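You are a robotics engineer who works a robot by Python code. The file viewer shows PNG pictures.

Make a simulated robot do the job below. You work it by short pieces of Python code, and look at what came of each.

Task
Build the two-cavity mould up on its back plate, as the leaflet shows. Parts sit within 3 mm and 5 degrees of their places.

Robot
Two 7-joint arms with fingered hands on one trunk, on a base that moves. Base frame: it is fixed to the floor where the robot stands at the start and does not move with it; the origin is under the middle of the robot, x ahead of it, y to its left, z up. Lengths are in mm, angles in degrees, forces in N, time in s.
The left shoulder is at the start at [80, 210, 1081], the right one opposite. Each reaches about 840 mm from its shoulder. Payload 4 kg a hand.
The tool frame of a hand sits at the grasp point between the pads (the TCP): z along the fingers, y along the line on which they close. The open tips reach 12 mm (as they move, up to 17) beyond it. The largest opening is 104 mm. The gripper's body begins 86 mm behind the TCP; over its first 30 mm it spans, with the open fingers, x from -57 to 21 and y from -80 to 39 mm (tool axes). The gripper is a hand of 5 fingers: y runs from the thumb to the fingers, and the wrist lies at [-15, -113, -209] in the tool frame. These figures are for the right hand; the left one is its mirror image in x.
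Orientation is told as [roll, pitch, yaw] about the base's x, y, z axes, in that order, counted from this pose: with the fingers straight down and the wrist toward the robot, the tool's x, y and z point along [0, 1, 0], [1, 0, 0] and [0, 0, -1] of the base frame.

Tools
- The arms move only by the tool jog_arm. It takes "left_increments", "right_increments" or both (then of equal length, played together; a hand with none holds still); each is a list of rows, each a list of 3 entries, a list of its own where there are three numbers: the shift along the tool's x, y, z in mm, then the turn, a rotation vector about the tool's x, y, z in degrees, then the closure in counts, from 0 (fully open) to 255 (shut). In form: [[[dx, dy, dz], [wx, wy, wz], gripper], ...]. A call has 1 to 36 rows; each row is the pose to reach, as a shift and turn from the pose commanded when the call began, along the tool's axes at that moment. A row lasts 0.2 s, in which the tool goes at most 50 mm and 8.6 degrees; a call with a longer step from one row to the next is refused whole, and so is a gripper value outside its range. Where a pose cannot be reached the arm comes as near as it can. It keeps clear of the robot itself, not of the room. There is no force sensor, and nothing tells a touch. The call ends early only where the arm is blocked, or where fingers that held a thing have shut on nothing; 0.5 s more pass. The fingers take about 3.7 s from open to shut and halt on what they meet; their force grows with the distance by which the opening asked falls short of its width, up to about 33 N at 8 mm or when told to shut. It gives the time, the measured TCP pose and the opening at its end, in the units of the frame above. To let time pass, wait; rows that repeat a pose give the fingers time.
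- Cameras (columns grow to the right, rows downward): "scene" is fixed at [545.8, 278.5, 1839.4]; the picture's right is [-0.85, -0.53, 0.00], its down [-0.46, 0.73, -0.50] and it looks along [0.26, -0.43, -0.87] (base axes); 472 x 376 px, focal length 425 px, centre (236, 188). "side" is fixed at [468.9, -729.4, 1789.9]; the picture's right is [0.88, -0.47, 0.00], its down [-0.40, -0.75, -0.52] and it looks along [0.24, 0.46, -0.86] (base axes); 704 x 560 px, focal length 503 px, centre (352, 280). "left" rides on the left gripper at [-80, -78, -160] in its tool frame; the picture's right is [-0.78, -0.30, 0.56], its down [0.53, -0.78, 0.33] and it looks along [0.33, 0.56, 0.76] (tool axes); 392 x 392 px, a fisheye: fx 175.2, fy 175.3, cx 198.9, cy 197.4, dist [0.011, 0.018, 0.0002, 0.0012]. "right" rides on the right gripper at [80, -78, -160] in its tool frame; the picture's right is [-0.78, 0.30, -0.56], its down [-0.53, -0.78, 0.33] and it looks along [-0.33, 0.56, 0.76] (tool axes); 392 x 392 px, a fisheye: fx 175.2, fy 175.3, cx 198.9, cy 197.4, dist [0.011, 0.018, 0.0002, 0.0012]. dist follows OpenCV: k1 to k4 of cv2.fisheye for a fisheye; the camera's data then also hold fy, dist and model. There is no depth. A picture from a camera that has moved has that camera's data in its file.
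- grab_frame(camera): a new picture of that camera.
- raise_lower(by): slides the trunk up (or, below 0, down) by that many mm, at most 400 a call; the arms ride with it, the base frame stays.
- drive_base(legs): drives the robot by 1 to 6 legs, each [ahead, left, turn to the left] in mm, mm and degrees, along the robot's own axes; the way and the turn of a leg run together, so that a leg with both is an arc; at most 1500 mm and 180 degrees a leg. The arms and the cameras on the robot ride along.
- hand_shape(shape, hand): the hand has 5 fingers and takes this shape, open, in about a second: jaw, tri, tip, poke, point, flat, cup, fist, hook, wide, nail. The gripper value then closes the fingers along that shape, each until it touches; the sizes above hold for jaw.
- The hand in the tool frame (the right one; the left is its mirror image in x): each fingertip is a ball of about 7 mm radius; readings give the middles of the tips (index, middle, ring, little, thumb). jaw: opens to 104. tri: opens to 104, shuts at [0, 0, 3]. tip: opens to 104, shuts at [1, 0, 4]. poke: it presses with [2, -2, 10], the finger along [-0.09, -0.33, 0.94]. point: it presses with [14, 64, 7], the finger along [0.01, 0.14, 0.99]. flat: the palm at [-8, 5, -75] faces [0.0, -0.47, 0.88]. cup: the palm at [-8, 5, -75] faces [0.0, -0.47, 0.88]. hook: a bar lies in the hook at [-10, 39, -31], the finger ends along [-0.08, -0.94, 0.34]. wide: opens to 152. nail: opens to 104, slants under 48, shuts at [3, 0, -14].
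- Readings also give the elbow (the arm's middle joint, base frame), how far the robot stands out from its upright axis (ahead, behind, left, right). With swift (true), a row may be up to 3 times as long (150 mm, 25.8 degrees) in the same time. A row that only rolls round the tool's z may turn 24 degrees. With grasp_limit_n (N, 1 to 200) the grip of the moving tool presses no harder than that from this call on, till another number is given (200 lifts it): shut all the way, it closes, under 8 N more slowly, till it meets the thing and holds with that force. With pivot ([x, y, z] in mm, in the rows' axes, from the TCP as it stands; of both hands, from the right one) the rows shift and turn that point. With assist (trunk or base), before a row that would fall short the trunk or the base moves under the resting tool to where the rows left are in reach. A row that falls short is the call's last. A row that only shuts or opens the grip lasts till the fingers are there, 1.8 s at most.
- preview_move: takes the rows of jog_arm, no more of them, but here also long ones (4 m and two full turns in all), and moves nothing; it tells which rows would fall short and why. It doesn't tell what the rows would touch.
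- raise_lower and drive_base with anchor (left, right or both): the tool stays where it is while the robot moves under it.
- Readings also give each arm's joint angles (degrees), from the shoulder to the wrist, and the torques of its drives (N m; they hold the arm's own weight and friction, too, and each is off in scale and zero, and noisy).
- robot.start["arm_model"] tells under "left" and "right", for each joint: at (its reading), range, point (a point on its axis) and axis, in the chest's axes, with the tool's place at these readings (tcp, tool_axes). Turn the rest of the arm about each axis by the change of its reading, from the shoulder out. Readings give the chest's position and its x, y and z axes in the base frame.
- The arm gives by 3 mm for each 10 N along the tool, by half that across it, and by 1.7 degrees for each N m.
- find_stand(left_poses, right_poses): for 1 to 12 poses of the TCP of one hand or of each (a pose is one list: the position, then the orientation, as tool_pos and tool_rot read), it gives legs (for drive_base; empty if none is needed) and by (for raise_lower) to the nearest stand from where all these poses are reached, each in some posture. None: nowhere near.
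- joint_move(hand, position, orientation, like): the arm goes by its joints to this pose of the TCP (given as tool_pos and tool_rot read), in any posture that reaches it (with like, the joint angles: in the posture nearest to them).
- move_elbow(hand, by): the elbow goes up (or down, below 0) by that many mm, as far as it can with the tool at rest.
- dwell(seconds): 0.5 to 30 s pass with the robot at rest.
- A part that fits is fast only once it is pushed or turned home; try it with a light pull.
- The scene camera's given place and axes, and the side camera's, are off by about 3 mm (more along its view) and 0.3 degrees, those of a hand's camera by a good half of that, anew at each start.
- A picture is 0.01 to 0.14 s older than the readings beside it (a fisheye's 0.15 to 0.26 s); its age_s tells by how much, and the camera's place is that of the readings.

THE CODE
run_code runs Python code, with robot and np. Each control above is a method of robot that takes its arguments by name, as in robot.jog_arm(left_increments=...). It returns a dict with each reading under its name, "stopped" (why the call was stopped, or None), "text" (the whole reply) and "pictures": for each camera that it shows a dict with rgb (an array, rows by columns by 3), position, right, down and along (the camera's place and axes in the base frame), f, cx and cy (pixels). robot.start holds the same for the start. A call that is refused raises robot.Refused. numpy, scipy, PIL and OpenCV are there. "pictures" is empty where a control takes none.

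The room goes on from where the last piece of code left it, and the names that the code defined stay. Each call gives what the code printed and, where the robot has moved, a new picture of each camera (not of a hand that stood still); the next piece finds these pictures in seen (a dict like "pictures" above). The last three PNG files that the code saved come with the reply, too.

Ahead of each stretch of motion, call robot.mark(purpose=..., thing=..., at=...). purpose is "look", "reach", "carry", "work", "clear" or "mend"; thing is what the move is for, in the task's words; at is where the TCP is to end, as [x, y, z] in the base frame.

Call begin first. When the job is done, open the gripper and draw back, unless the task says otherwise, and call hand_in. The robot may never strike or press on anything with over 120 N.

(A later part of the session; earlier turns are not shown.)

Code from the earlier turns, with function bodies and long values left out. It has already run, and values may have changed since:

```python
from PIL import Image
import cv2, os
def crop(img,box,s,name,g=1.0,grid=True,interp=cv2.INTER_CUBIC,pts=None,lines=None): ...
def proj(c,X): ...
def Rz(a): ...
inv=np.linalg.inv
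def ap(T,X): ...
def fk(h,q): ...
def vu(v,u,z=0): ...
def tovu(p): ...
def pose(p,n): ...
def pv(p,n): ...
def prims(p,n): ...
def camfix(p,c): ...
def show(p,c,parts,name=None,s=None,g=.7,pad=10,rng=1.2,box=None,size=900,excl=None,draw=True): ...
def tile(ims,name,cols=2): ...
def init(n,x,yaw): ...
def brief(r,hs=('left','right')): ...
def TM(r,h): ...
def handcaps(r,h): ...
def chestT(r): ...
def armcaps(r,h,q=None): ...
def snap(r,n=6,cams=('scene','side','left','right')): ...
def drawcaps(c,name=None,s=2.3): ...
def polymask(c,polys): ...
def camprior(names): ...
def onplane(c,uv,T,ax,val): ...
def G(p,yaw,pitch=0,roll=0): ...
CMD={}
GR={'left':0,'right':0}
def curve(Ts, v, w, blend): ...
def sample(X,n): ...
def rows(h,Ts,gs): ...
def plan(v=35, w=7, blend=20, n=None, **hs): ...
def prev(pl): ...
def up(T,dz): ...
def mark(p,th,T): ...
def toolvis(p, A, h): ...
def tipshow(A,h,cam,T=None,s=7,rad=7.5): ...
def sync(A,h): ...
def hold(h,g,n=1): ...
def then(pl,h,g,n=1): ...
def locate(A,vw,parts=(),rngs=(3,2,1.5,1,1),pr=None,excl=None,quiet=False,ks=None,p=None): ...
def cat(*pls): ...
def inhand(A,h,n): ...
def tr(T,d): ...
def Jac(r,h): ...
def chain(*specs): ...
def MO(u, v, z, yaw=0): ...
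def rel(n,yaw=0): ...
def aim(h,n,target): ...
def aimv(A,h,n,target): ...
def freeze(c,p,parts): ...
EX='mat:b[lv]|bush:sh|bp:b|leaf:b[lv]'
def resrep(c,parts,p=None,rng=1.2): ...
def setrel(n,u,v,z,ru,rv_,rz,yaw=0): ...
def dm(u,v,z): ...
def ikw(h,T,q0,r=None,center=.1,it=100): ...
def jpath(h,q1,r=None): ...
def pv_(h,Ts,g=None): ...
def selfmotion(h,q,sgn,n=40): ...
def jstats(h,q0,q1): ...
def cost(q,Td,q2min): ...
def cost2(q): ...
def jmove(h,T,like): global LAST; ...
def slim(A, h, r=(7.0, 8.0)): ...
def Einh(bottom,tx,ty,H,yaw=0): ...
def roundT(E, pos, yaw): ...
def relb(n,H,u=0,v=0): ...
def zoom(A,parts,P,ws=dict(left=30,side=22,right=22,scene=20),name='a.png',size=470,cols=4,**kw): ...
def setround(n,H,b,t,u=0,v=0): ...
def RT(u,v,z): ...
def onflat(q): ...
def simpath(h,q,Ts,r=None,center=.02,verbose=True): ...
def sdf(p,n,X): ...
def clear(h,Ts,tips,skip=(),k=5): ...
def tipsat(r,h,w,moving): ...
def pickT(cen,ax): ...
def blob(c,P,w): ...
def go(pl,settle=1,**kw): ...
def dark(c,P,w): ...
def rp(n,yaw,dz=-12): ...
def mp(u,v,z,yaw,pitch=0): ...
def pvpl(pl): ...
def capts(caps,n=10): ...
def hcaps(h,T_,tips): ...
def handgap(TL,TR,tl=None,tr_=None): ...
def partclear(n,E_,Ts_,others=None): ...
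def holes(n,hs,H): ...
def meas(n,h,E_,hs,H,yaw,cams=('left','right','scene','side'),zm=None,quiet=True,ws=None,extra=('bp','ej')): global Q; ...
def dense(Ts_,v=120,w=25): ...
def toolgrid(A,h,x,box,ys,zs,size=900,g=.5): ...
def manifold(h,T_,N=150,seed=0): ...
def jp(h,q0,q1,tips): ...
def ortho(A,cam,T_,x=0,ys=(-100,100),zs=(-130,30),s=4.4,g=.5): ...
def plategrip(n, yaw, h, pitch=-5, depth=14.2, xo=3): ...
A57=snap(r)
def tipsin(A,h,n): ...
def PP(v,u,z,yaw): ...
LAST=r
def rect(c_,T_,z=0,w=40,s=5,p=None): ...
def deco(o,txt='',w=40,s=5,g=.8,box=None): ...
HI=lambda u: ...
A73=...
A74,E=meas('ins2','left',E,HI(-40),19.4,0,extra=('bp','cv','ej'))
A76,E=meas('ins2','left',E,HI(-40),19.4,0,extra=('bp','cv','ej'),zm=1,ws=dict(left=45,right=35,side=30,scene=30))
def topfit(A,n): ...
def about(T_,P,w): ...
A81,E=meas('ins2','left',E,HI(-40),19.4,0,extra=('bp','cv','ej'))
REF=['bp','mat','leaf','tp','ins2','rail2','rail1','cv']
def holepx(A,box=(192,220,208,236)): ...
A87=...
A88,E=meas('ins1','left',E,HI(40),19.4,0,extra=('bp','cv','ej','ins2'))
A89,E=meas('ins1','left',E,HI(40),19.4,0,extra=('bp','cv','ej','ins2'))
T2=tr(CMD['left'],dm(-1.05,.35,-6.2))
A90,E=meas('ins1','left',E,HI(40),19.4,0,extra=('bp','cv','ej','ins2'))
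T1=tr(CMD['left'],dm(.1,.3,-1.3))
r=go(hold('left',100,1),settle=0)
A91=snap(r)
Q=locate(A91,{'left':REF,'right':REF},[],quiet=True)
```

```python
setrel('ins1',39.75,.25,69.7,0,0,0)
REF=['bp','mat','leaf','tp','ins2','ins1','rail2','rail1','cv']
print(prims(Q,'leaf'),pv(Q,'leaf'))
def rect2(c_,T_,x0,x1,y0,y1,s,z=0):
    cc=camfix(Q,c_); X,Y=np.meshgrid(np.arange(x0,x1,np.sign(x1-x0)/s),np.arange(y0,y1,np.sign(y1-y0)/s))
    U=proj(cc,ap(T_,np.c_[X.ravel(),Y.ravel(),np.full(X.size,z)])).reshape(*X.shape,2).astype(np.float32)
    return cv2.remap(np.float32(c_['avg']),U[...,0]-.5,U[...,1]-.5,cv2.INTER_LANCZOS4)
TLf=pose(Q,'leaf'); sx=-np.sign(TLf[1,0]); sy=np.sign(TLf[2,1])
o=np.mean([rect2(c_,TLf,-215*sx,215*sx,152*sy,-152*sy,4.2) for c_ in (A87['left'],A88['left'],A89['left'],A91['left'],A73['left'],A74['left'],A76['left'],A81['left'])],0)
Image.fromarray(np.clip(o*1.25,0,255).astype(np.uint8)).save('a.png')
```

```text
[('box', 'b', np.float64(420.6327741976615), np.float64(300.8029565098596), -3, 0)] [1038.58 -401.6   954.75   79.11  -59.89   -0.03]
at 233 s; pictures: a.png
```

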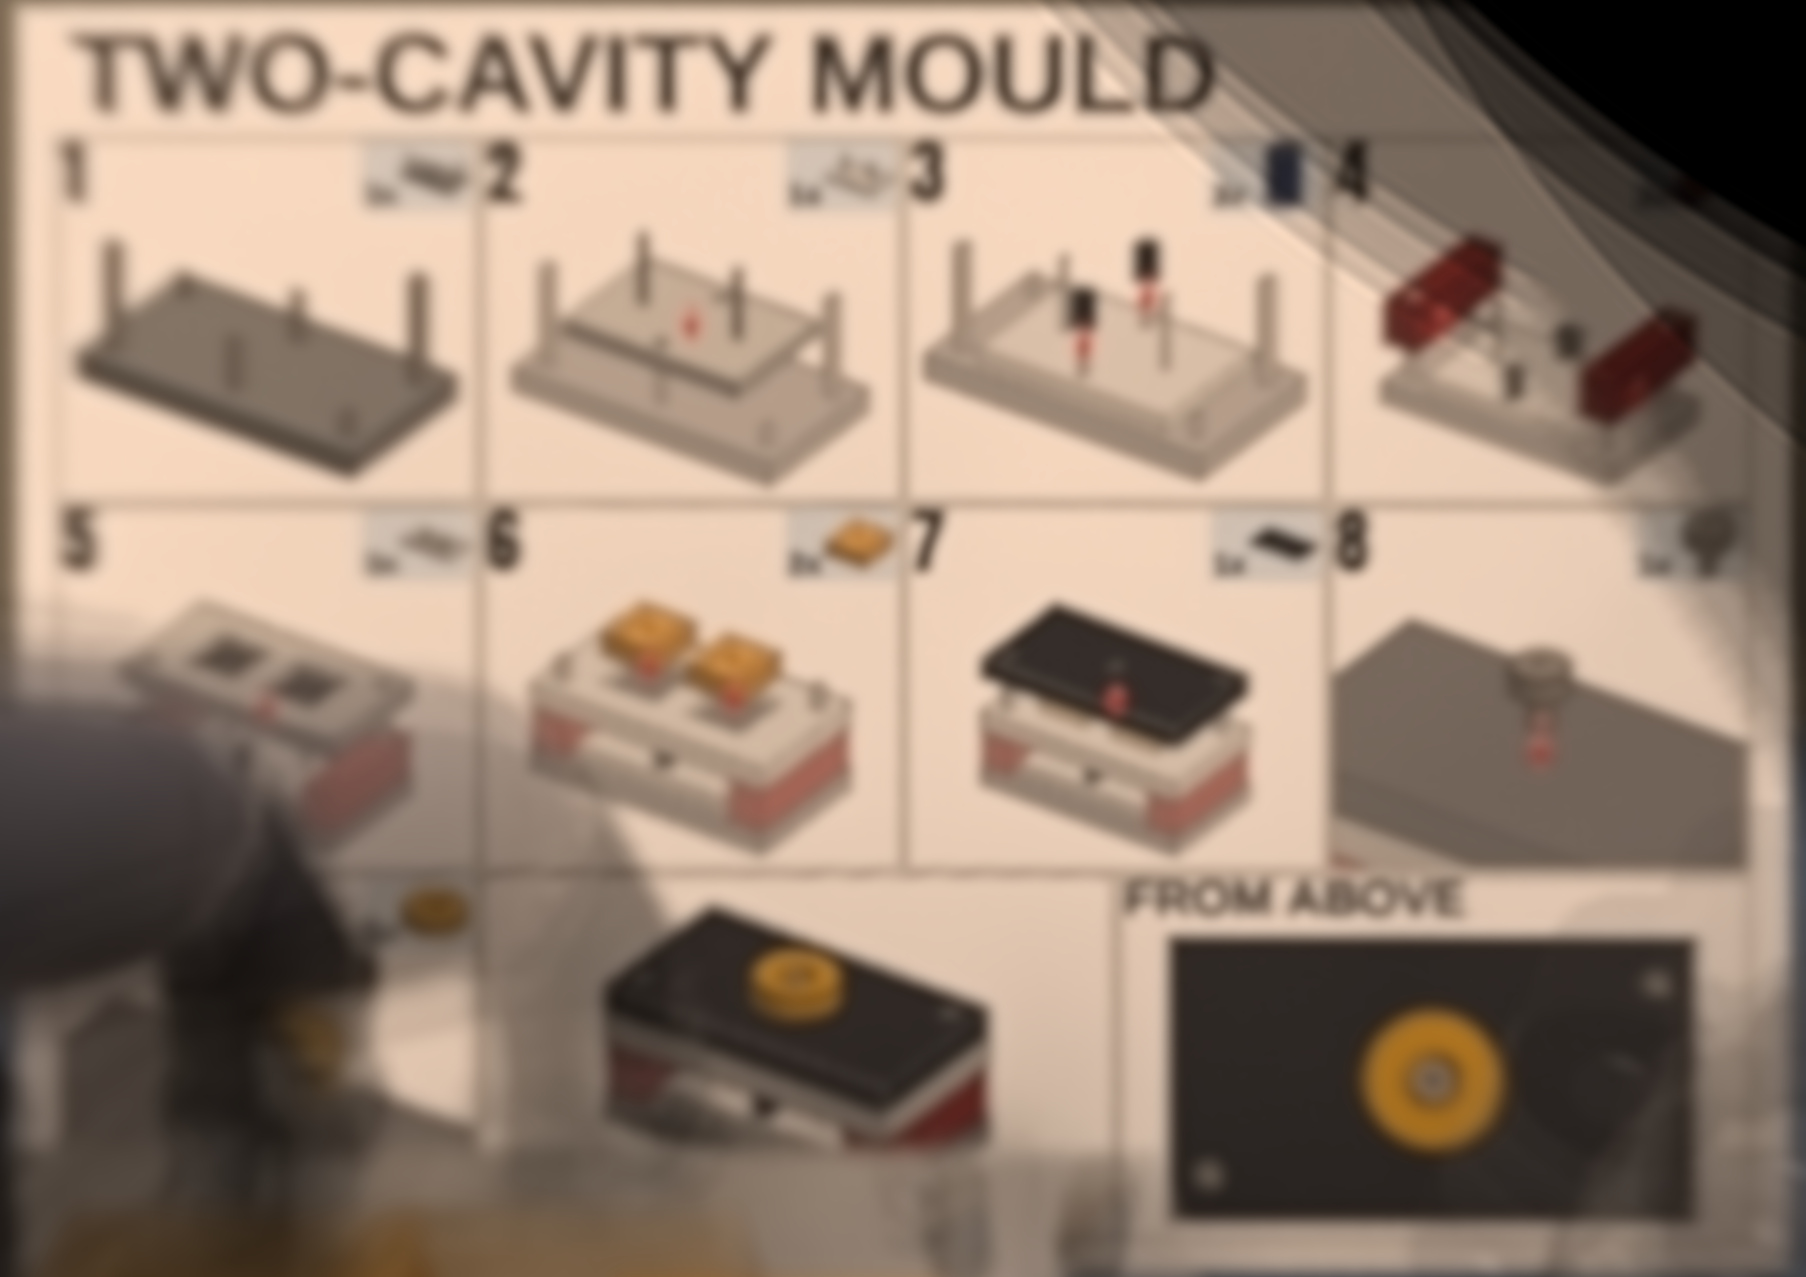

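```python
Q=locate(A91,{'scene':['tp'],'side':['tp']},['tp'],ks='x y yaw')
Ttp=plategrip('tp',Q['tp.yaw']-90,'left',-3.2,16.3,5); E0=inv(Ttp)@pose(Q,'tp'); print(E0[:3,3])
Tu=G(CMD['left'][:3,3]+[0,0,45],-11)
Th=up(Ttp,55)
seq=[Tu,G(vu(975,80,955),-14),up(Th,25),Ttp,up(Ttp,60),PP(980,150,955,76)@inv(E0),MO(0,0,114,0)@inv(E0),MO(0,0,82,0)@inv(E0)]
print(pv_('left',dense([CMD['left']]+seq))); simpath('left',LAST['left_joint angles'],seq,center=0.005)
pl=plan(v=36,w=7,blend=25,left=([Tu,G(vu(975,80,958),-14),tr(Th,vu(-35,-20,30)),Th],[(0,100),(.3,100),(.9,10),(1,10)]))
print(len(pl['left'][0])); clear('left',pl['left'][0][2:],tipsat(LAST,'left',100,(0,1,4)))
wt=np.array(A57['r']['right_fingertips'])*[-1,1,1]
clear('left',[Th],wt); clear('left',[Ttp],wt,skip=['tp']); print(handgap(MO(0,0,100,0)@inv(E0),CMD['right'],wt))
a_,ra_=capts(hcaps('right',CMD['right'],LAST['right_fingertips'])); print('right hand max u',(ap(inv(pose(Q,'bp')),a_)[:,0]+ra_).max())
```

```text
fit n [397, 323] rms px [0.087, 0.122]
  tp [1177.18  -36.21  857.17   71.3     0.      0.  ] sd [0.06 0.08 0.   0.05 0.   0.  ]
[  5.     0.91 -17.27]
every row is in reach
    [-11.  37. -38.  94.  -5. -99.  47.] err 0.0 margin 16 elbow [702. 141. 992.]
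    [ 15.  29. -32. 103.   5. -92.  18.] err 0.0 margin 16 elbow [658. 204. 970.]
    [ 17.  53. -25.  52.  24. -61.  -6.] err 0.0 margin 24 elbow [ 750.  235. 1045.]
    [ 15.  49. -25.  42.  24. -49.  -9.] err 0.0 margin 40 elbow [ 740.  226. 1031.]
    [ 17.  52. -25.  50.  24. -58.  -6.] err 0.0 margin 41 elbow [ 746.  233. 1040.]
    [ 25.  23. -29. 104.   9. -84.   6.] err 0.0 margin 31 elbow [622. 212. 957.]
    [-17.  37. -41.  88.  -9. -94.  54.] err 0.0 margin 21 elbow [701. 123. 993.]
    [-16.  34. -42.  85. -11. -89.  55.] err 0.0 margin 22 elbow [688. 129. 984.]
15
tp/thD 21@12  tp/idxD 28@12  tp/midD 28@12  bp/thD 28@1  ins1/thD 38@0
tp/thD 36@0
table/thD 11@0  table/midD 20@0  table/idxD 20@0  table/ringD 23@0
139.2491480886313
right hand max u -158.169063472414
at 233 s; pictures: scene, side
```

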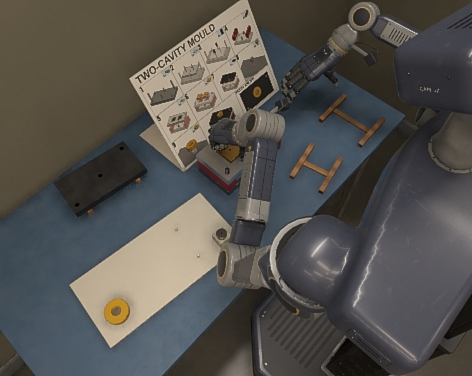

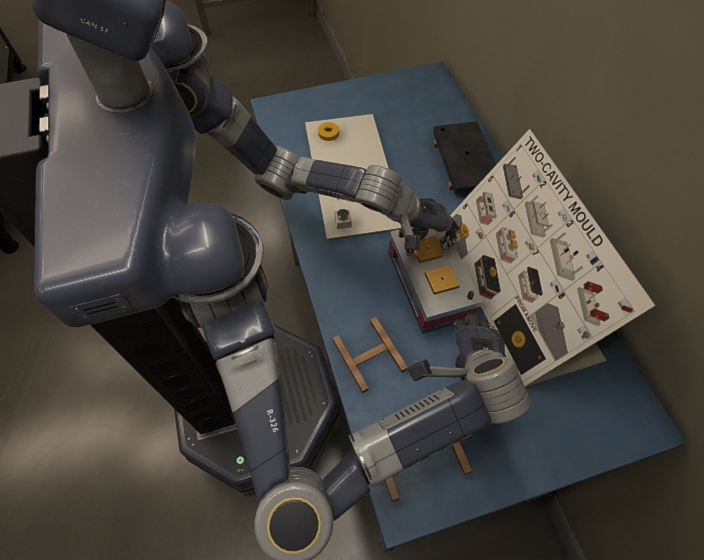

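```python
mark('reach','top plate',Ttp)
r=go(pl,settle=0)
r=robot.hand_shape(shape='wide',hand='left'); LAST=r; GR['left']=0; brief(r,['left'])
A92=snap(r)
Q=locate(A92,{'left':REF,'right':REF,'scene':['tp','cv','ins1','ins2'],'side':['tp','cv','ins1','ins2']},['tp'],ks='x y z yaw',rngs=(5,3,2,1.5,1,1))
E=inhand(A92,'left','tp'); topfit(A92,'ins1'); topfit(A92,'ins2')
tile([show(Q,A92[c_],pa,size=600,excl=EX,rng=0,box=np.r_[proj(camfix(Q,A92[c_]),P_)-w_,proj(camfix(Q,A92[c_]),P_)+w_].astype(int)) for c_,pa,P_,w_ in [('left',['tp'],pose(Q,'tp')[:3,3],105),('right',['cv','ins1','ins2'],MO(0,0,60)[:3,3],45),('side',['cv','ins1','ins2'],MO(0,0,60)[:3,3],50)]],'a.png',3)
```

```text
t 236.7 stopped None base [436.5, -133.7, -11.1] chest [440.2, -136.3, 1240.4]
left [1176.6, -42.4, 889.9] [-0.1, -3.1, -18.6] w 97.1 tri 
  tips [[-9.5, 57.0, 4.1], [8.9, 56.7, 4.1], [25.1, -7.3, -56.6], [36.7, -7.8, -61.7], [0.5, -58.0, 1.8]] 
  q [16.7, 50.8, -25.2, 49.8, 23.6, -57.3, -6.2] tau [0.38, 15.06, 1.41, 5.88, 0.13, 0.92, 0.06] elbow [773.3, 88.3, 1034.9]
   left meas-cmd [ 0.97 -1.44 -4.97] [-0.06  0.13  0.1 ]
!! ["left joints allow a turn about the tool's z of: [50.0, -80.0]"]
t 237.6 stopped None base [436.5, -133.7, -11.1] chest [440.3, -136.3, 1240.4]
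left [1176.5, -42.5, 889.7] [-0.1, -3.1, -18.7] w 149.8 wide 
  tips [[-6.5, 83.0, -14.0], [11.1, 81.4, -11.4], [27.6, 76.5, -13.3], [46.3, 70.4, -29.7], [-0.2, -83.2, -14.7]] 
  q [16.7, 50.8, -25.1, 49.8, 23.6, -57.3, -6.2] tau [0.95, 15.58, 1.49, 6.22, 0.14, 1.03, 0.01] elbow [773.3, 88.3, 1034.9]
fit n [154, 1358, 755, 793] rms px [0.1, 0.157, 0.152, 0.234]
  tp [1177.15  -36.19  857.07   71.28    0.      0.  ] sd [0.14 0.1  0.2  0.07 0.   0.  ]
  L93 [ 0.71 -0.53  0.34 -0.04  0.01  0.05] sd [0.37 0.32 0.32 0.07 0.07 0.08]
  R93 [ 0.14  0.72  1.57 -0.03  0.03 -0.14] sd [0.18 0.14 0.19 0.02 0.02 0.03]
  tool left [1176.    -43.09  889.68] [ -0.23  -3.03 -18.67] vis-cmd [ 0.38 -2.12 -5.18] [-0.16  0.23  0.02]
  tool right [ 795.88 -524.4   944.45] [ 0.18 -0.2  54.09] vis-cmd [ 0.88  0.6  -0.55] [0.27 0.03 0.09]
in hand tp [ 7.03 -2.84 32.48] tilt [-0.23  3.03] xdir 0.05
top only: u 39.40 v -0.44 z 69.70 lean u 0.07 v -0.28 yaw -0.42
top only: u -40.78 v 0.42 z 69.60 lean u 1.12 v -0.52 yaw -1.05
at 238 s; pictures: scene, left, side, a.png
```

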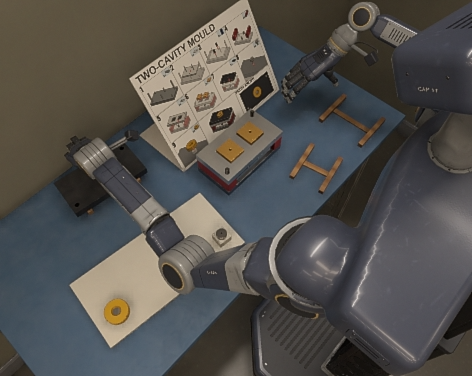

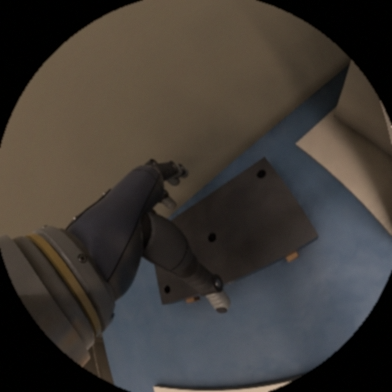

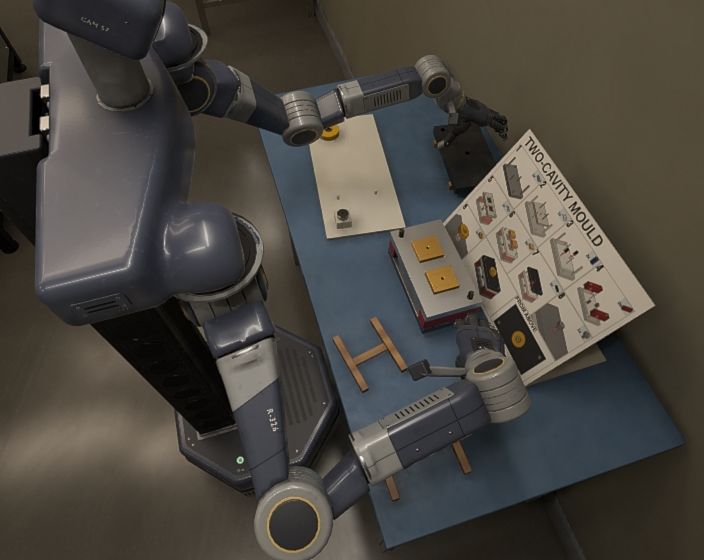

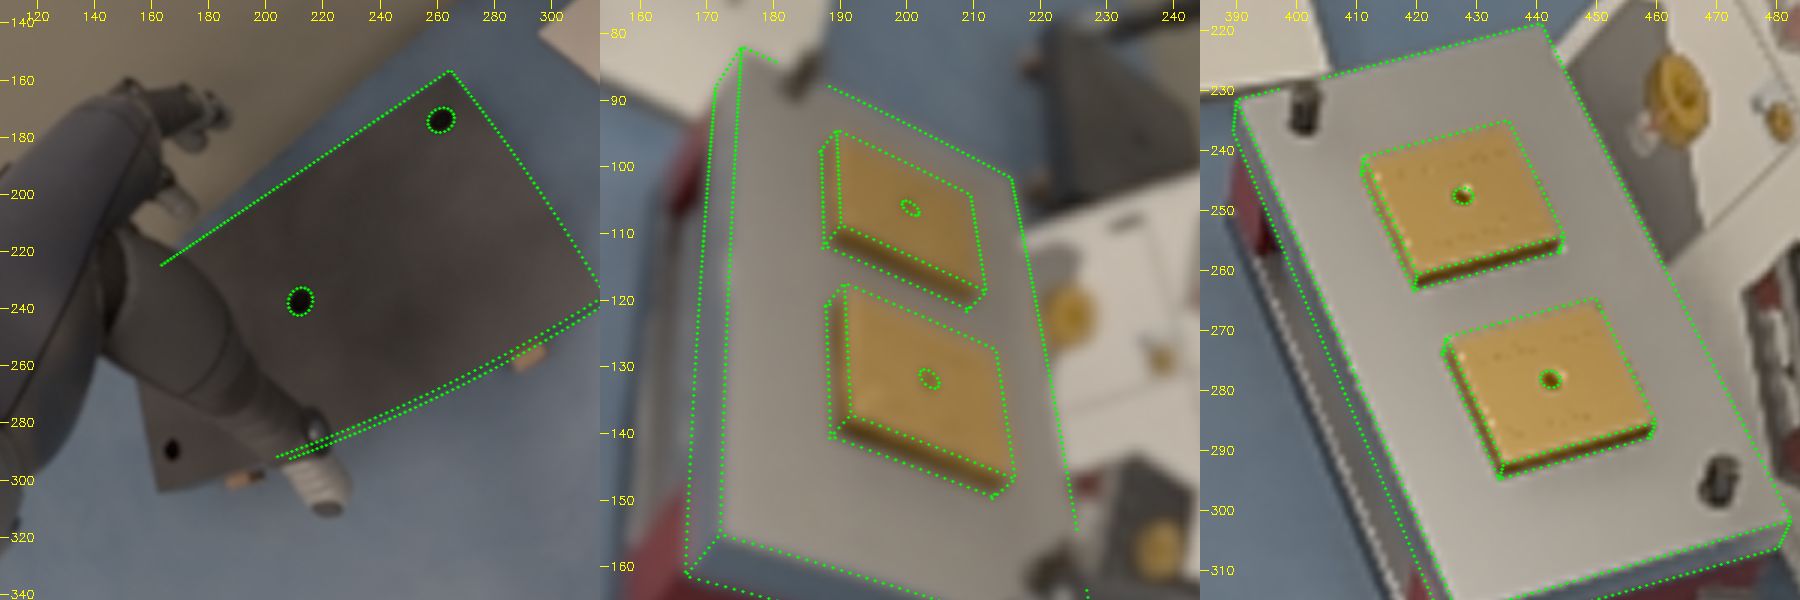

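```python
sync(A92,'left')
Ttp=plategrip('tp',Q['tp.yaw']-90,'left',-3.2,16.3,5)
r=go(plan(n=8,left=([up(Ttp,2)],[(0,0),(.3,5),(1,34)])),settle=1,grasp_limit_n=200)
A93=snap(r); slim(A93,'left')
Q=locate(A93,{'left':REF},[],rngs=(4,3,2,1.5,1,1)); E=inhand(A93,'left','tp'); tipsin(A93,'left','tp')
```

```text
t 239.9 stopped None base [436.5, -133.7, -11.1] chest [440.1, -136.3, 1240.4]
left [1174.9, -41.1, 843.7] [-0.1, -3.1, -18.6] w 132.0 wide 
  tips [[-5.4, 71.4, -5.1], [11.7, 73.3, -4.7], [26.8, 71.8, -6.4], [43.3, 67.6, -26.1], [-0.7, -71.7, -6.4]] 
  q [15.9, 48.7, -24.8, 44.1, 24.1, -50.1, -8.6] tau [0.37, 15.83, 1.26, 5.81, 0.26, 1.0, -0.01] elbow [766.4, 83.8, 1032.2]
   left meas-cmd [-0.7  -0.16  1.93] [-0.06  0.13  0.12]
!! ["left joints allow a turn about the tool's z of: [40.0, -70.0]"]
fit n [209] rms px [0.141]
  L94 [ 0.31 -0.25 -0.21  0.05  0.01  0.04] sd [0.3  0.23 0.13 0.05 0.07 0.08]
  tool left [1173.97  -40.82  844.21] [ -0.12  -3.   -18.65] vis-cmd [-1.63  0.12  2.44] [-0.05  0.23  0.06]
in hand tp [  5.38   2.2  -12.77] tilt [-0.12  3.  ] xdir 0.07
tips in tp [[-10.7, -69.5, -4.0], [6.4, -71.4, -4.4], [21.5, -69.8, -2.8], [38.0, -64.6, 16.7], [-6.2, 73.5, -10.2]]
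at 240 s; pictures: scene, left, side
```

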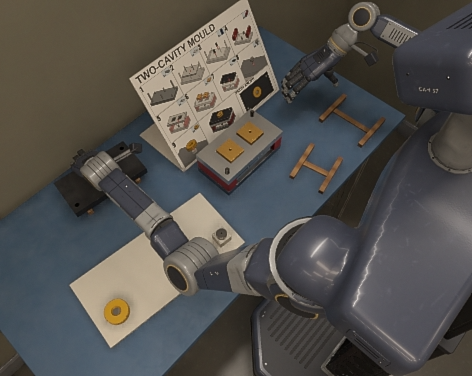

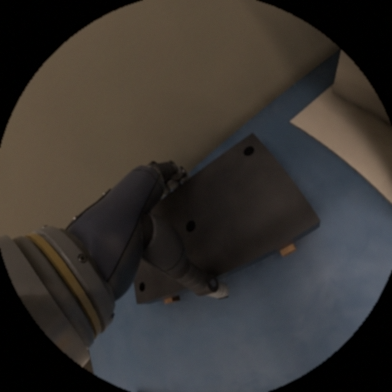

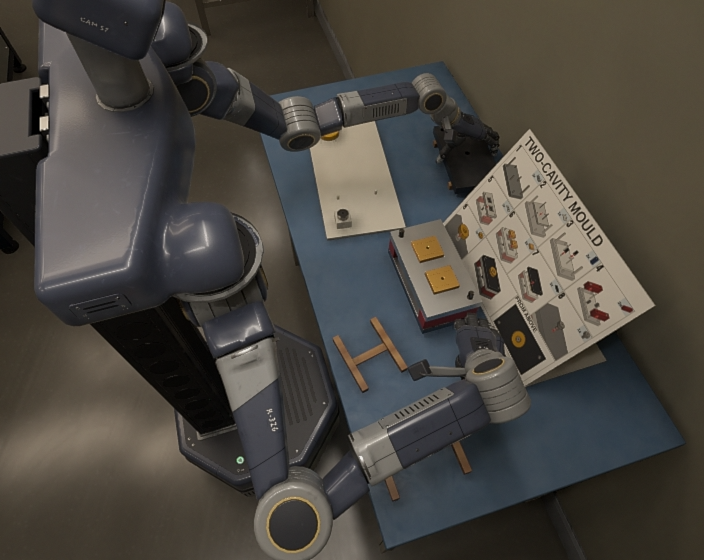

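```python
sync(A93,'left')
r=go(plan(n=3,left=([up(Ttp,.3)],44)),settle=1)
A94=snap(r); slim(A94,'left')
Q=locate(A94,{'left':REF},[],rngs=(4,3,2,1.5,1,1)); E=inhand(A94,'left','tp'); tipsin(A94,'left','tp')
if -18.3<E[2,3]<-15.6:
    r=go(hold('left',101,1),settle=1,grasp_limit_n=200)
    A95=snap(r); slim(A95,'left')
    Q=locate(A95,{'left':REF,'scene':['tp'],'side':['tp']},['tp'],ks='x y yaw'); E=inhand(A95,'left','tp'); tipsin(A95,'left','tp')
```

```text
t 241.2 stopped None base [436.5, -133.7, -11.1] chest [439.2, -135.2, 1241.0]
left [1175.4, -39.4, 842.4] [0.0, -3.2, -18.7] w 124.2 wide 
  tips [[-7.0, 66.8, -3.3], [11.3, 67.7, -3.2], [27.7, 67.1, -4.4], [44.1, 63.0, -24.0], [0.6, -65.8, -3.4]] 
  q [15.8, 48.9, -24.8, 43.4, 24.4, -49.6, -9.1] tau [0.57, 13.91, 1.13, 5.62, 0.34, 0.9, 0.02] elbow [767.4, 86.5, 1030.8]
   left meas-cmd [-0.2   1.54  2.33] [0.   0.   0.02]
!! ["left joints allow a turn about the tool's z of: [40.0, -70.0]"]
fit n [190] rms px [0.124]
  L95 [ 0.71 -0.24  0.96  0.07 -0.02  0.06] sd [0.3  0.22 0.13 0.05 0.07 0.08]
  tool left [1175.42  -40.52  842.13] [ -0.04  -3.19 -18.78] vis-cmd [-0.18  0.42  2.06] [-0.03  0.02 -0.06]
in hand tp [  4.65   1.08 -14.91] tilt [-0.04  3.19] xdir -0.05
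tips in tp [[-11.7, -66.3, -7.9], [6.6, -67.2, -8.0], [23.0, -66.5, -6.8], [39.4, -61.4, 12.5], [-4.0, 66.1, -15.2]]
at 241 s; pictures: scene, left, side
```

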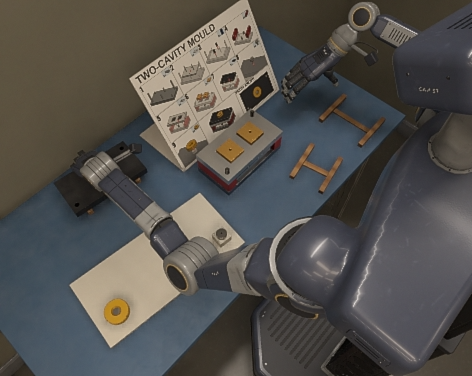

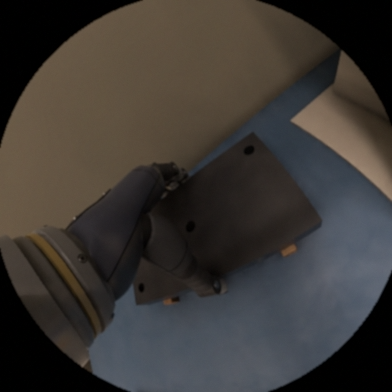

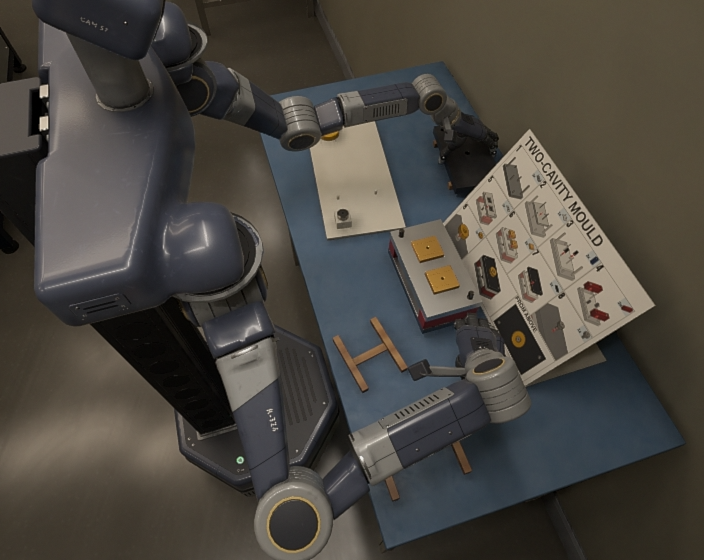

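```python
r=go(hold('left',101,1),settle=2,grasp_limit_n=200)
A95=snap(r); slim(A95,'left')
Q=locate(A95,{'left':REF,'scene':['tp'],'side':['tp']},['tp'],ks='x y yaw'); E=inhand(A95,'left','tp'); tipsin(A95,'left','tp')
```

```text
t 242.2 stopped None base [436.5, -133.7, -11.1] chest [438.9, -135.1, 1241.0]
left [1174.9, -39.3, 842.5] [-0.2, -3.1, -19.0] w 123.2 wide 
  tips [[-5.9, 66.1, -2.1], [11.0, 66.1, -2.0], [27.6, 66.1, -4.1], [44.3, 62.6, -23.4], [0.1, -63.8, -2.0]] 
  q [15.9, 48.9, -24.7, 43.3, 24.5, -49.7, -9.3] tau [0.3, 14.22, 0.97, 5.16, 0.26, 0.82, 0.12] elbow [768.7, 86.5, 1028.1]
   left meas-cmd [-0.7   1.64  2.43] [-0.16  0.16 -0.29]
!! ["left joints allow a turn about the tool's z of: [40.0, -70.0]"]
fit n [188, 236, 163] rms px [0.123, 0.111, 0.19]
  tp [1177.35  -36.32  857.07   71.33    0.      0.  ] sd [0.09 0.1  0.   0.06 0.   0.  ]
  L96 [ 0.53 -0.57  1.02  0.03  0.02  0.05] sd [0.31 0.25 0.14 0.06 0.07 0.08]
  tool left [1175.37  -40.58  842.47] [ -0.1   -3.16 -18.88] vis-cmd [-0.23  0.36  2.4 ] [-0.08  0.07 -0.16]
in hand tp [  4.65   1.3  -14.55] tilt [-0.1   3.16] xdir -0.21
tips in tp [[-10.8, -65.4, -8.8], [6.1, -65.4, -9.0], [22.7, -65.4, -6.9], [39.4, -60.9, 12.1], [-4.3, 64.3, -16.1]]
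at 242 s; pictures: scene, side
```

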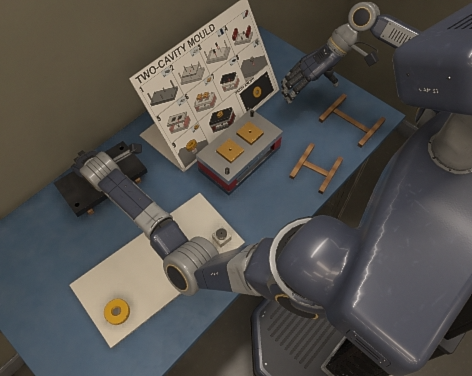

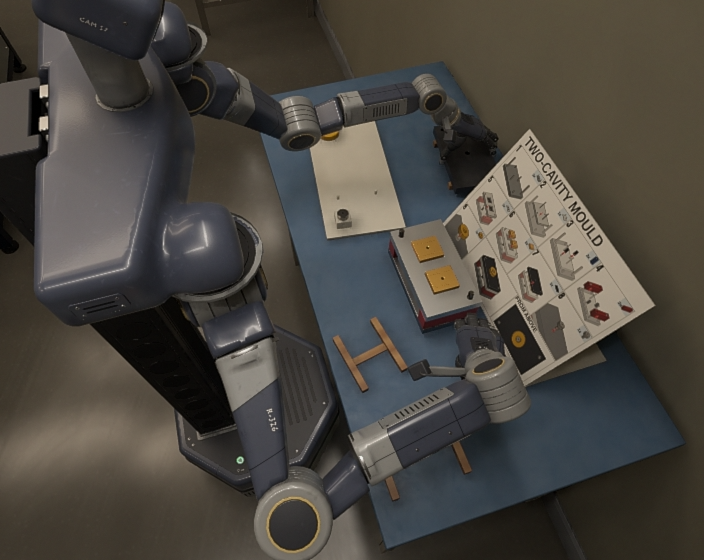

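```python
r=go(hold('left',101,3),settle=0)
A95=snap(r); slim(A95,'left')
Q=locate(A95,{'left':REF,'scene':['tp'],'side':['tp']},['tp'],ks='x y yaw'); E=inhand(A95,'left','tp'); tipsin(A95,'left','tp')
tile([crop(A['left']['avg'],[170,250,250,330],6,None,.5) for A in(A93,A94,A95)]+[crop(A['left']['avg'],[130,140,210,220],6,None,.5) for A in(A93,A94,A95)],'a.png',3)
```

```text
t 243.0 stopped None base [436.4, -133.7, -11.1] chest [438.3, -134.9, 1241.1]
left [1173.2, -40.2, 843.4] [-0.2, -2.6, -18.9] w 121.2 wide 
  tips [[-6.3, 68.1, -4.3], [10.2, 67.2, -2.2], [28.0, 68.0, -4.0], [44.3, 62.6, -23.4], [0.0, -62.5, -0.5]] 
  q [15.8, 49.2, -24.7, 43.0, 24.7, -50.3, -9.3] tau [-0.5, 14.54, 0.9, 5.09, 0.39, 1.38, 0.12] elbow [769.0, 80.7, 1031.3]
   left meas-cmd [-2.4   0.74  3.33] [ 0.    0.63 -0.19]
!! ["left joints allow a turn about the tool's z of: [40.0, -70.0]"]
fit n [195, 235, 158] rms px [0.12, 0.13, 0.217]
  tp [1177.54  -36.38  857.07   71.39    0.      0.  ] sd [0.09 0.1  0.   0.06 0.   0.  ]
  L97 [-1.06 -0.38  0.02  0.01 -0.   -0.03] sd [0.31 0.25 0.13 0.05 0.07 0.08]
  tool left [1174.18  -40.08  842.87] [ -0.13  -2.68 -18.94] vis-cmd [-1.42  0.87  2.8 ] [ 0.05  0.54 -0.22]
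in hand tp [  4.55   2.64 -14.1 ] tilt [-0.13  2.68] xdir -0.32
tips in tp [[-11.2, -65.8, -6.7], [5.3, -65.1, -8.9], [23.1, -65.9, -7.1], [39.4, -59.7, 12.0], [-4.2, 64.5, -16.6]]
at 243 s; pictures: scene, side, a.png
```

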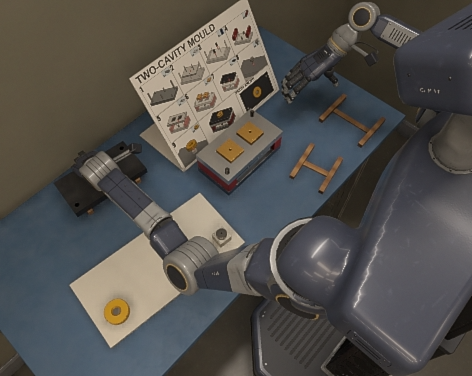

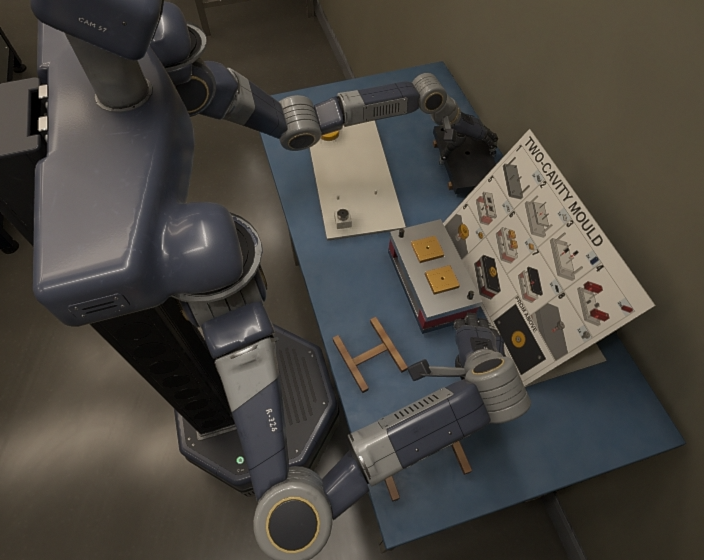

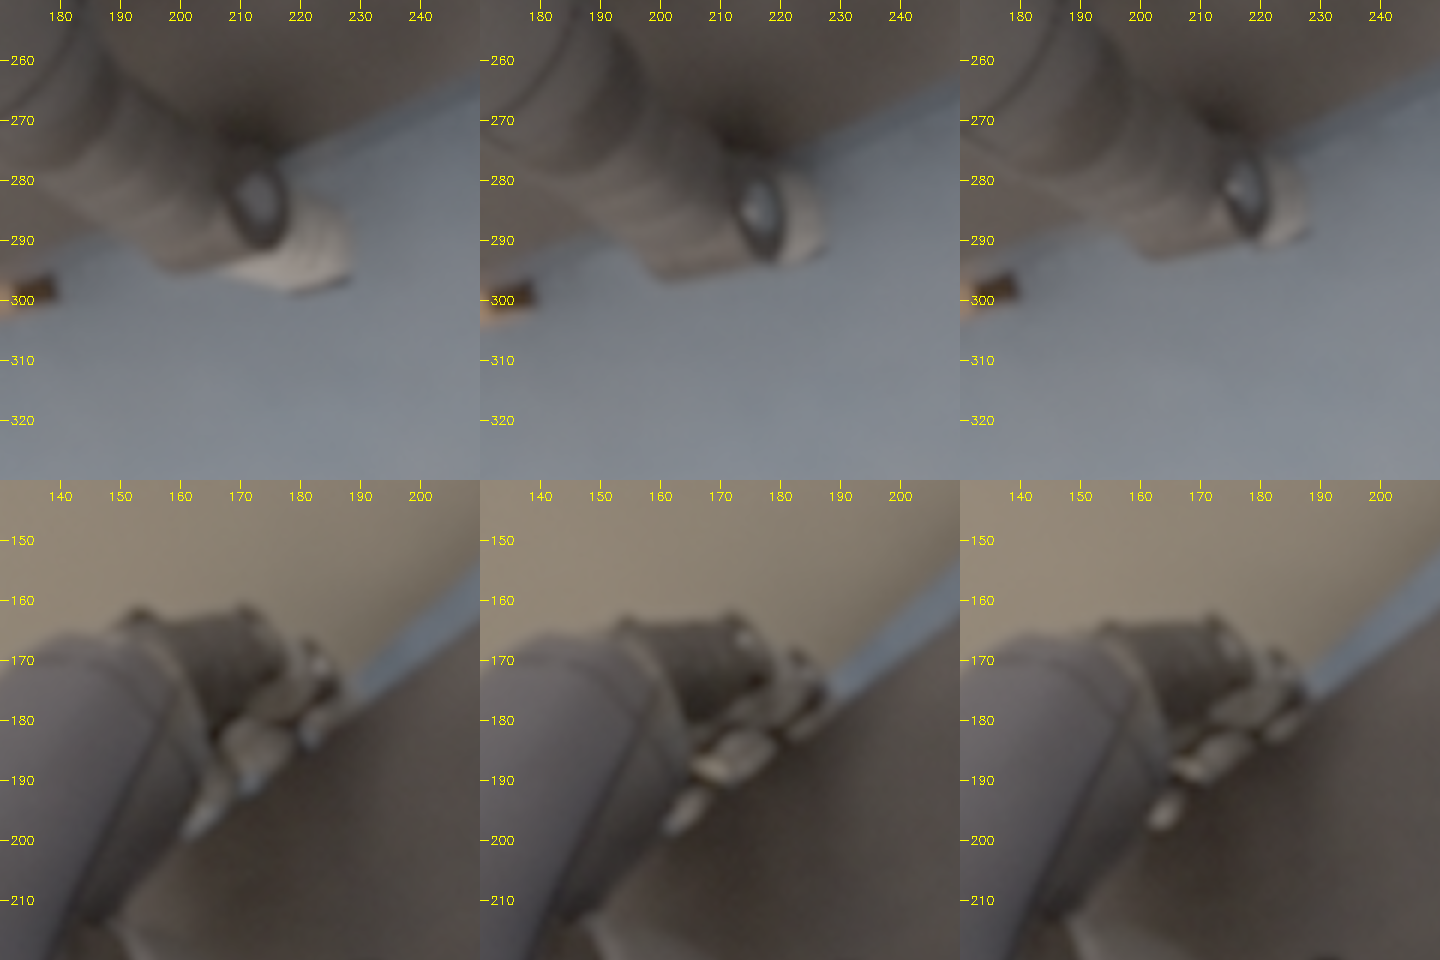

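```python
Etp=E.copy(); REF=['bp','mat','leaf','ins2','ins1','rail2','rail1','cv']
mark('carry','top plate',MO(0,0,82,0)@inv(Etp))
r=go(plan(n=6,left=([up(CMD['left'],12)],None)),settle=1)
def tpcheck():
    global Q
    A=snap(LAST); slim(A,'left')
    Q=locate(A,{'scene':['tp'],'side':['tp']},['tp'],ks='x y z yaw rx ry',quiet=True)
    Q=locate(A,{'left':REF+['tp'],'right':REF+['tp'],'scene':['tp'],'side':['tp']},['tp'],ks='x y z yaw rx ry',rngs=(5,3,2,1.5,1,1)); E_=inhand(A,'left','tp'); tipsin(A,'left','tp'); return A,E_
A96,E=tpcheck()
```

```text
t 244.9 stopped None base [436.5, -133.7, -11.1] chest [441.4, -136.1, 1240.5]
left [1175.8, -39.6, 848.3] [-0.3, -3.0, -18.6] w 120.6 wide 
  tips [[-6.3, 68.1, -4.3], [10.2, 67.2, -2.2], [28.8, 66.3, -4.1], [44.3, 62.6, -23.4], [-1.2, -62.1, -0.7]] 
  q [16.0, 49.1, -24.6, 44.5, 24.2, -51.0, -8.6] tau [0.88, 23.47, 2.7, 11.06, 0.63, 2.44, 0.08] elbow [769.2, 83.9, 1031.1]
   left meas-cmd [ 0.2   1.34 -3.77] [-0.22  0.29  0.11]
!! ["left joints allow a turn about the tool's z of: [40.0, -80.0]"]
fit n [193, 1287, 230, 154] rms px [0.123, 0.165, 0.174, 0.183]
  tp [1181.14  -36.82  861.27   72.22   -0.6    -0.84] sd [0.16 0.11 0.24 0.07 0.14 0.1 ]
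  L98 [-0.09 -0.94 -0.37  0.03  0.06  0.02] sd [0.32 0.29 0.29 0.06 0.08 0.09]
  R98 [ 0.72 -0.14  0.02 -0.06  0.1  -0.11] sd [0.18 0.14 0.19 0.02 0.02 0.03]
  tool left [1177.76  -40.13  848.16] [ -0.29  -2.92 -18.73] vis-cmd [ 2.16  0.82 -3.91] [-0.18  0.36 -0.02]
  tool right [ 797.01 -524.16  944.46] [ 0.2  -0.15 54.12] vis-cmd [ 2.01  0.84 -0.54] [0.24 0.08 0.12]
in hand tp [  4.15   2.8  -13.01] tilt [-1.13  2.33] xdir -0.91
tips in tp [[-11.7, -65.4, -5.8], [4.8, -64.9, -8.3], [23.5, -64.2, -6.8], [39.4, -60.0, 12.0], [-4.6, 64.4, -14.8]]
at 245 s; pictures: scene, left, side
```

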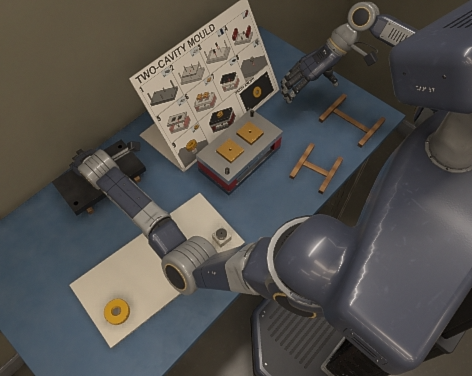

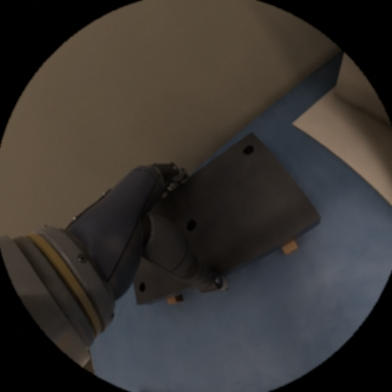

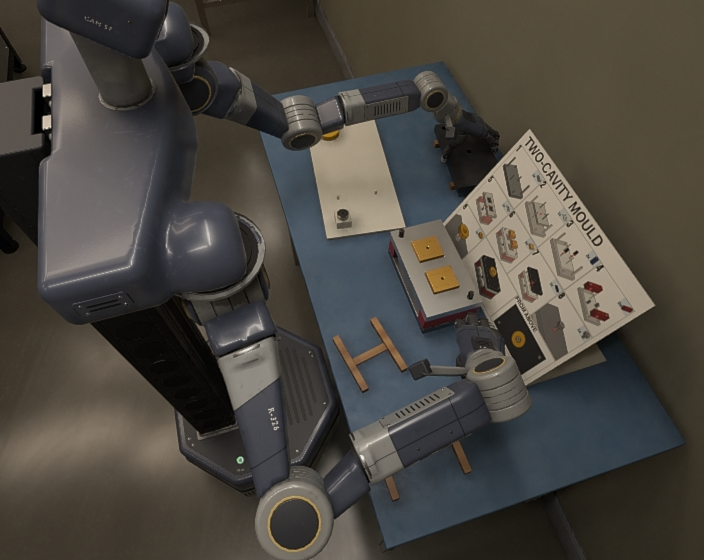

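```python
r=go(plan(n=5,left=([up(CMD['left'],6)],None)),settle=2)
Q['tp.z']+=6
A97,E=tpcheck()
Etp=E.copy(); p0=tovu(pose(Q,'tp')[:3,3]); print(p0)
off=CMD['left'][:3,3]-toolvis(Q,A97,'left')[:3,3]
Thov=up(MO(0,0,116,0)@inv(Etp),3)
way=[PP(p0[0]-8,p0[1],912,72.3),PP(985,160,955,75.5),PP(938,40,967,78.5),PP(936,-95,967,78.75)]
pl=plan(n=33,v=22,w=4.5,blend=35,left=([up(w_@inv(Etp),3) for w_ in way]+[Thov],None)); print(pvpl(pl))
partclear('tp',Etp,[up(T_,-3) for T_ in pl['left'][0]]); partclear('tp',Etp,[up(T_,-3) for T_ in pl['left'][0]],['leaf']); clear('left',pl['left'][0]+[up(Thov,-37)],LAST['left_fingertips'],skip=['tp'])
P_=np.array([T_[:3,3] for T_ in [CMD['left']]+pl['left'][0]]); print(np.linalg.norm(np.diff(P_,axis=0),axis=1).round(0), np.linalg.norm(np.diff(P_,2,axis=0),axis=1).max())
```

```text
t 247.3 stopped None base [436.5, -133.7, -11.1] chest [441.4, -136.0, 1240.5]
left [1177.9, -40.1, 859.0] [0.0, -3.1, -18.7] w 119.4 wide 
  tips [[-6.1, 67.9, -3.9], [10.2, 67.2, -2.2], [26.7, 67.1, -4.3], [44.3, 62.6, -23.4], [-0.7, -63.3, -1.4]] 
  q [16.2, 49.2, -24.7, 46.4, 23.5, -52.6, -7.9] tau [0.73, 22.89, 2.63, 10.88, 0.4, 2.38, 0.19] elbow [765.5, 86.8, 1032.8]
   left meas-cmd [2.3  0.84 0.93] [0.03 0.09 0.02]
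!! ["left joints allow a turn about the tool's z of: [40.0, -80.0]"]
fit n [199, 1280, 232, 190] rms px [0.136, 0.177, 0.117, 0.209]
  tp [1180.74  -37.16  871.02   71.79   -0.3    -1.43] sd [0.16 0.11 0.24 0.07 0.13 0.1 ]
  L99 [-0.96 -0.16  0.    0.01  0.03 -0.01] sd [0.32 0.29 0.28 0.06 0.08 0.09]
  R99 [ 0.82 -0.16  0.19 -0.07  0.1  -0.12] sd [0.18 0.14 0.2  0.02 0.02 0.03]
  tool left [1177.69  -40.38  858.18] [  0.17  -3.09 -18.69] vis-cmd [2.09 0.57 0.11] [0.2  0.05 0.05]
  tool right [ 797.14 -524.06  944.16] [ 0.22 -0.15 54.13] vis-cmd [ 2.14  0.94 -0.84] [0.25 0.09 0.13]
in hand tp [  4.06   2.55 -12.71] tilt [-1.27  2.8 ] xdir -0.4
tips in tp [[-10.8, -65.6, -5.4], [5.5, -65.1, -7.5], [22.0, -65.1, -5.7], [40.1, -59.8, 12.7], [-4.6, 65.3, -14.4]]
[1166.14  188.82  871.02]
every row is in reach
leaf 80 | leaf 76 | leaf 72 | leaf 69 | leaf 65 | leaf 61 | leaf 57 | leaf 52 | leaf 48 | leaf 44 | leaf 40 | leaf 36 | leaf 34 | leaf 36 | leaf 40 | leaf 45 | bp 43 | bp 31 | bp 25 | bp 25 | bp 26 | bp 27 | bp 28 | bp 28 | bp 29 | bp 29 | bp 28 | bp 28 | bp 26 | bp 24 | bp 21 | bp 18 | bp 17
leaf 80 | leaf 76 | leaf 72 | leaf 69 | leaf 65 | leaf 61 | leaf 57 | leaf 52 | leaf 48 | leaf 44 | leaf 40 | leaf 36 | leaf 34 | leaf 36 | leaf 40 | leaf 45 | leaf 52 | leaf 57 | leaf 62 | leaf 67 | leaf 71 | leaf 75 | leaf 77 | leaf 79 | leaf 79 | leaf 80 | leaf 80 | leaf 80 | leaf 79 | leaf 78 | leaf 77 | leaf 76 | leaf 75
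cv/thD -1@33  cv/midD 6@33  cv/ringD 7@33  cv/idxD 8@33  cv/litD 25@33
[ 4. 11. 14. 14. 14. 15. 16. 17. 17. 17. 17. 16. 16. 15. 15. 15. 16. 16. 17. 17. 17. 17. 17. 17. 17. 17. 17. 17. 17. 17. 16. 12.  4.] 7.52250540022167
at 247 s; pictures: scene, left, side
```

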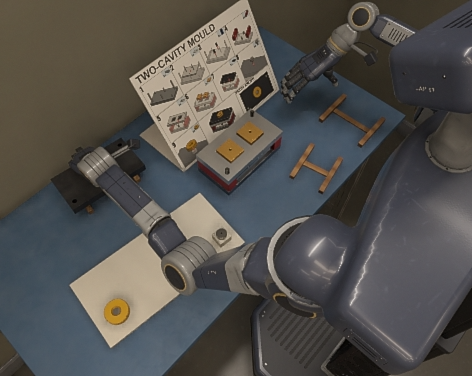

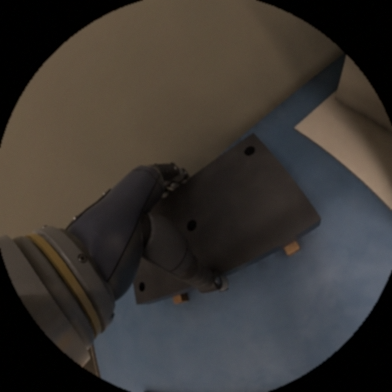

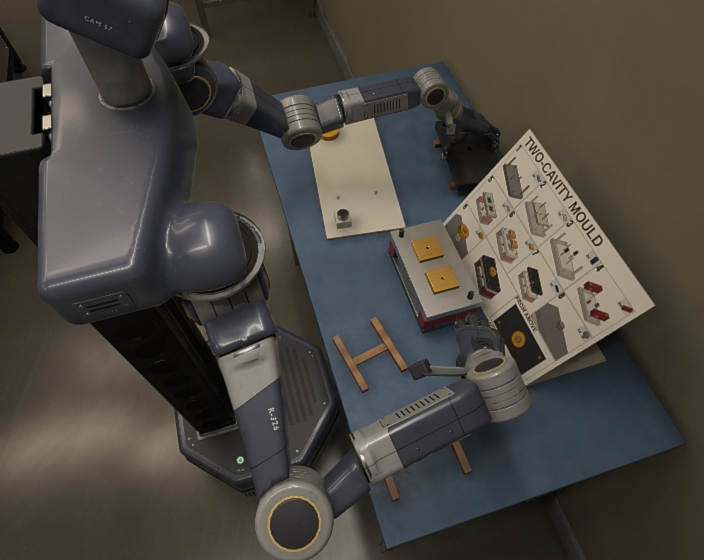

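```python
r=go(pl,settle=3)
HTP=[((93,40),(93,-40)),((-93,-40),(-93,40))]
A98,Etp=meas('tp','left',Etp,HTP,22,0,zm=1,ws=dict(left=125,right=70,side=70,scene=60),extra=('bp','rail1','rail2','cv'),quiet=False)
tipsin(A98,'left','tp')
```

```text
t 255.2 stopped None base [436.5, -133.7, -11.1] chest [439.3, -135.8, 1240.2]
left [892.3, -305.6, 946.3] [-1.2, -2.8, -11.8] w 119.0 wide 
  tips [[-5.9, 66.7, -3.0], [11.3, 67.5, -0.9], [26.9, 66.8, -2.3], [44.3, 62.6, -23.4], [-0.7, -63.3, -1.4]] 
  q [-16.3, 37.9, -40.6, 90.4, -7.6, -95.2, 53.0] tau [0.85, 17.25, 2.92, 8.7, -1.87, 1.77, 0.17] elbow [716.5, -9.2, 991.6]
   left meas-cmd [0.89 1.17 0.73] [ 0.07 -0.01 -0.15]
!! ["left joints allow a turn about the tool's z of: [190.0, -130.0]"]
fit n [681, 1053, 420, 626] rms px [0.146, 0.16, 0.19, 0.237]
  tp [ 894.82 -303.64  960.59   78.76    0.16   -0.46] sd [0.06 0.06 0.08 0.03 0.08 0.05]
  L100 [ 1.16  0.12 -1.31  0.06  0.15 -0.15] sd [0.15 0.1  0.06 0.01 0.02 0.03]
  R100 [-0.61  0.08 -0.13 -0.09 -0.02 -0.12] sd [0.2  0.16 0.21 0.02 0.02 0.03]
  tool left [ 892.17 -307.33  948.42] [ -1.03  -3.03 -11.82] vis-cmd [ 0.76 -0.56  2.85] [ 0.18 -0.27 -0.16]
  tool right [ 796.12 -524.91  943.59] [ 0.19 -0.24 54.12] vis-cmd [ 1.12  0.09 -1.41] [0.3  0.02 0.12]
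vis-cmd [ 0.76 -0.56  2.85] [ 0.18 -0.27 -0.16]
in hand tp [  3.94   2.48 -12.13] tilt [-1.49  3.2 ] xdir -0.55
tp u -0.58 v 0.77 z 121.29 rot about u 0.16 v 0.46 z 0.01
  hole for (93, -40) bottom du -0.42 dv 0.70 z 100.15   top du -0.59 dv 0.76
  hole for (-93, 40) bottom du -0.40 dv 0.72 z 98.42   top du -0.58 dv 0.78
tips in tp [[-10.7, -64.5, -5.3], [6.4, -65.6, -7.8], [22.1, -65.0, -6.8], [40.1, -59.8, 13.6], [-4.3, 65.1, -14.3]]
at 255 s; pictures: scene, left, side, a.png
```

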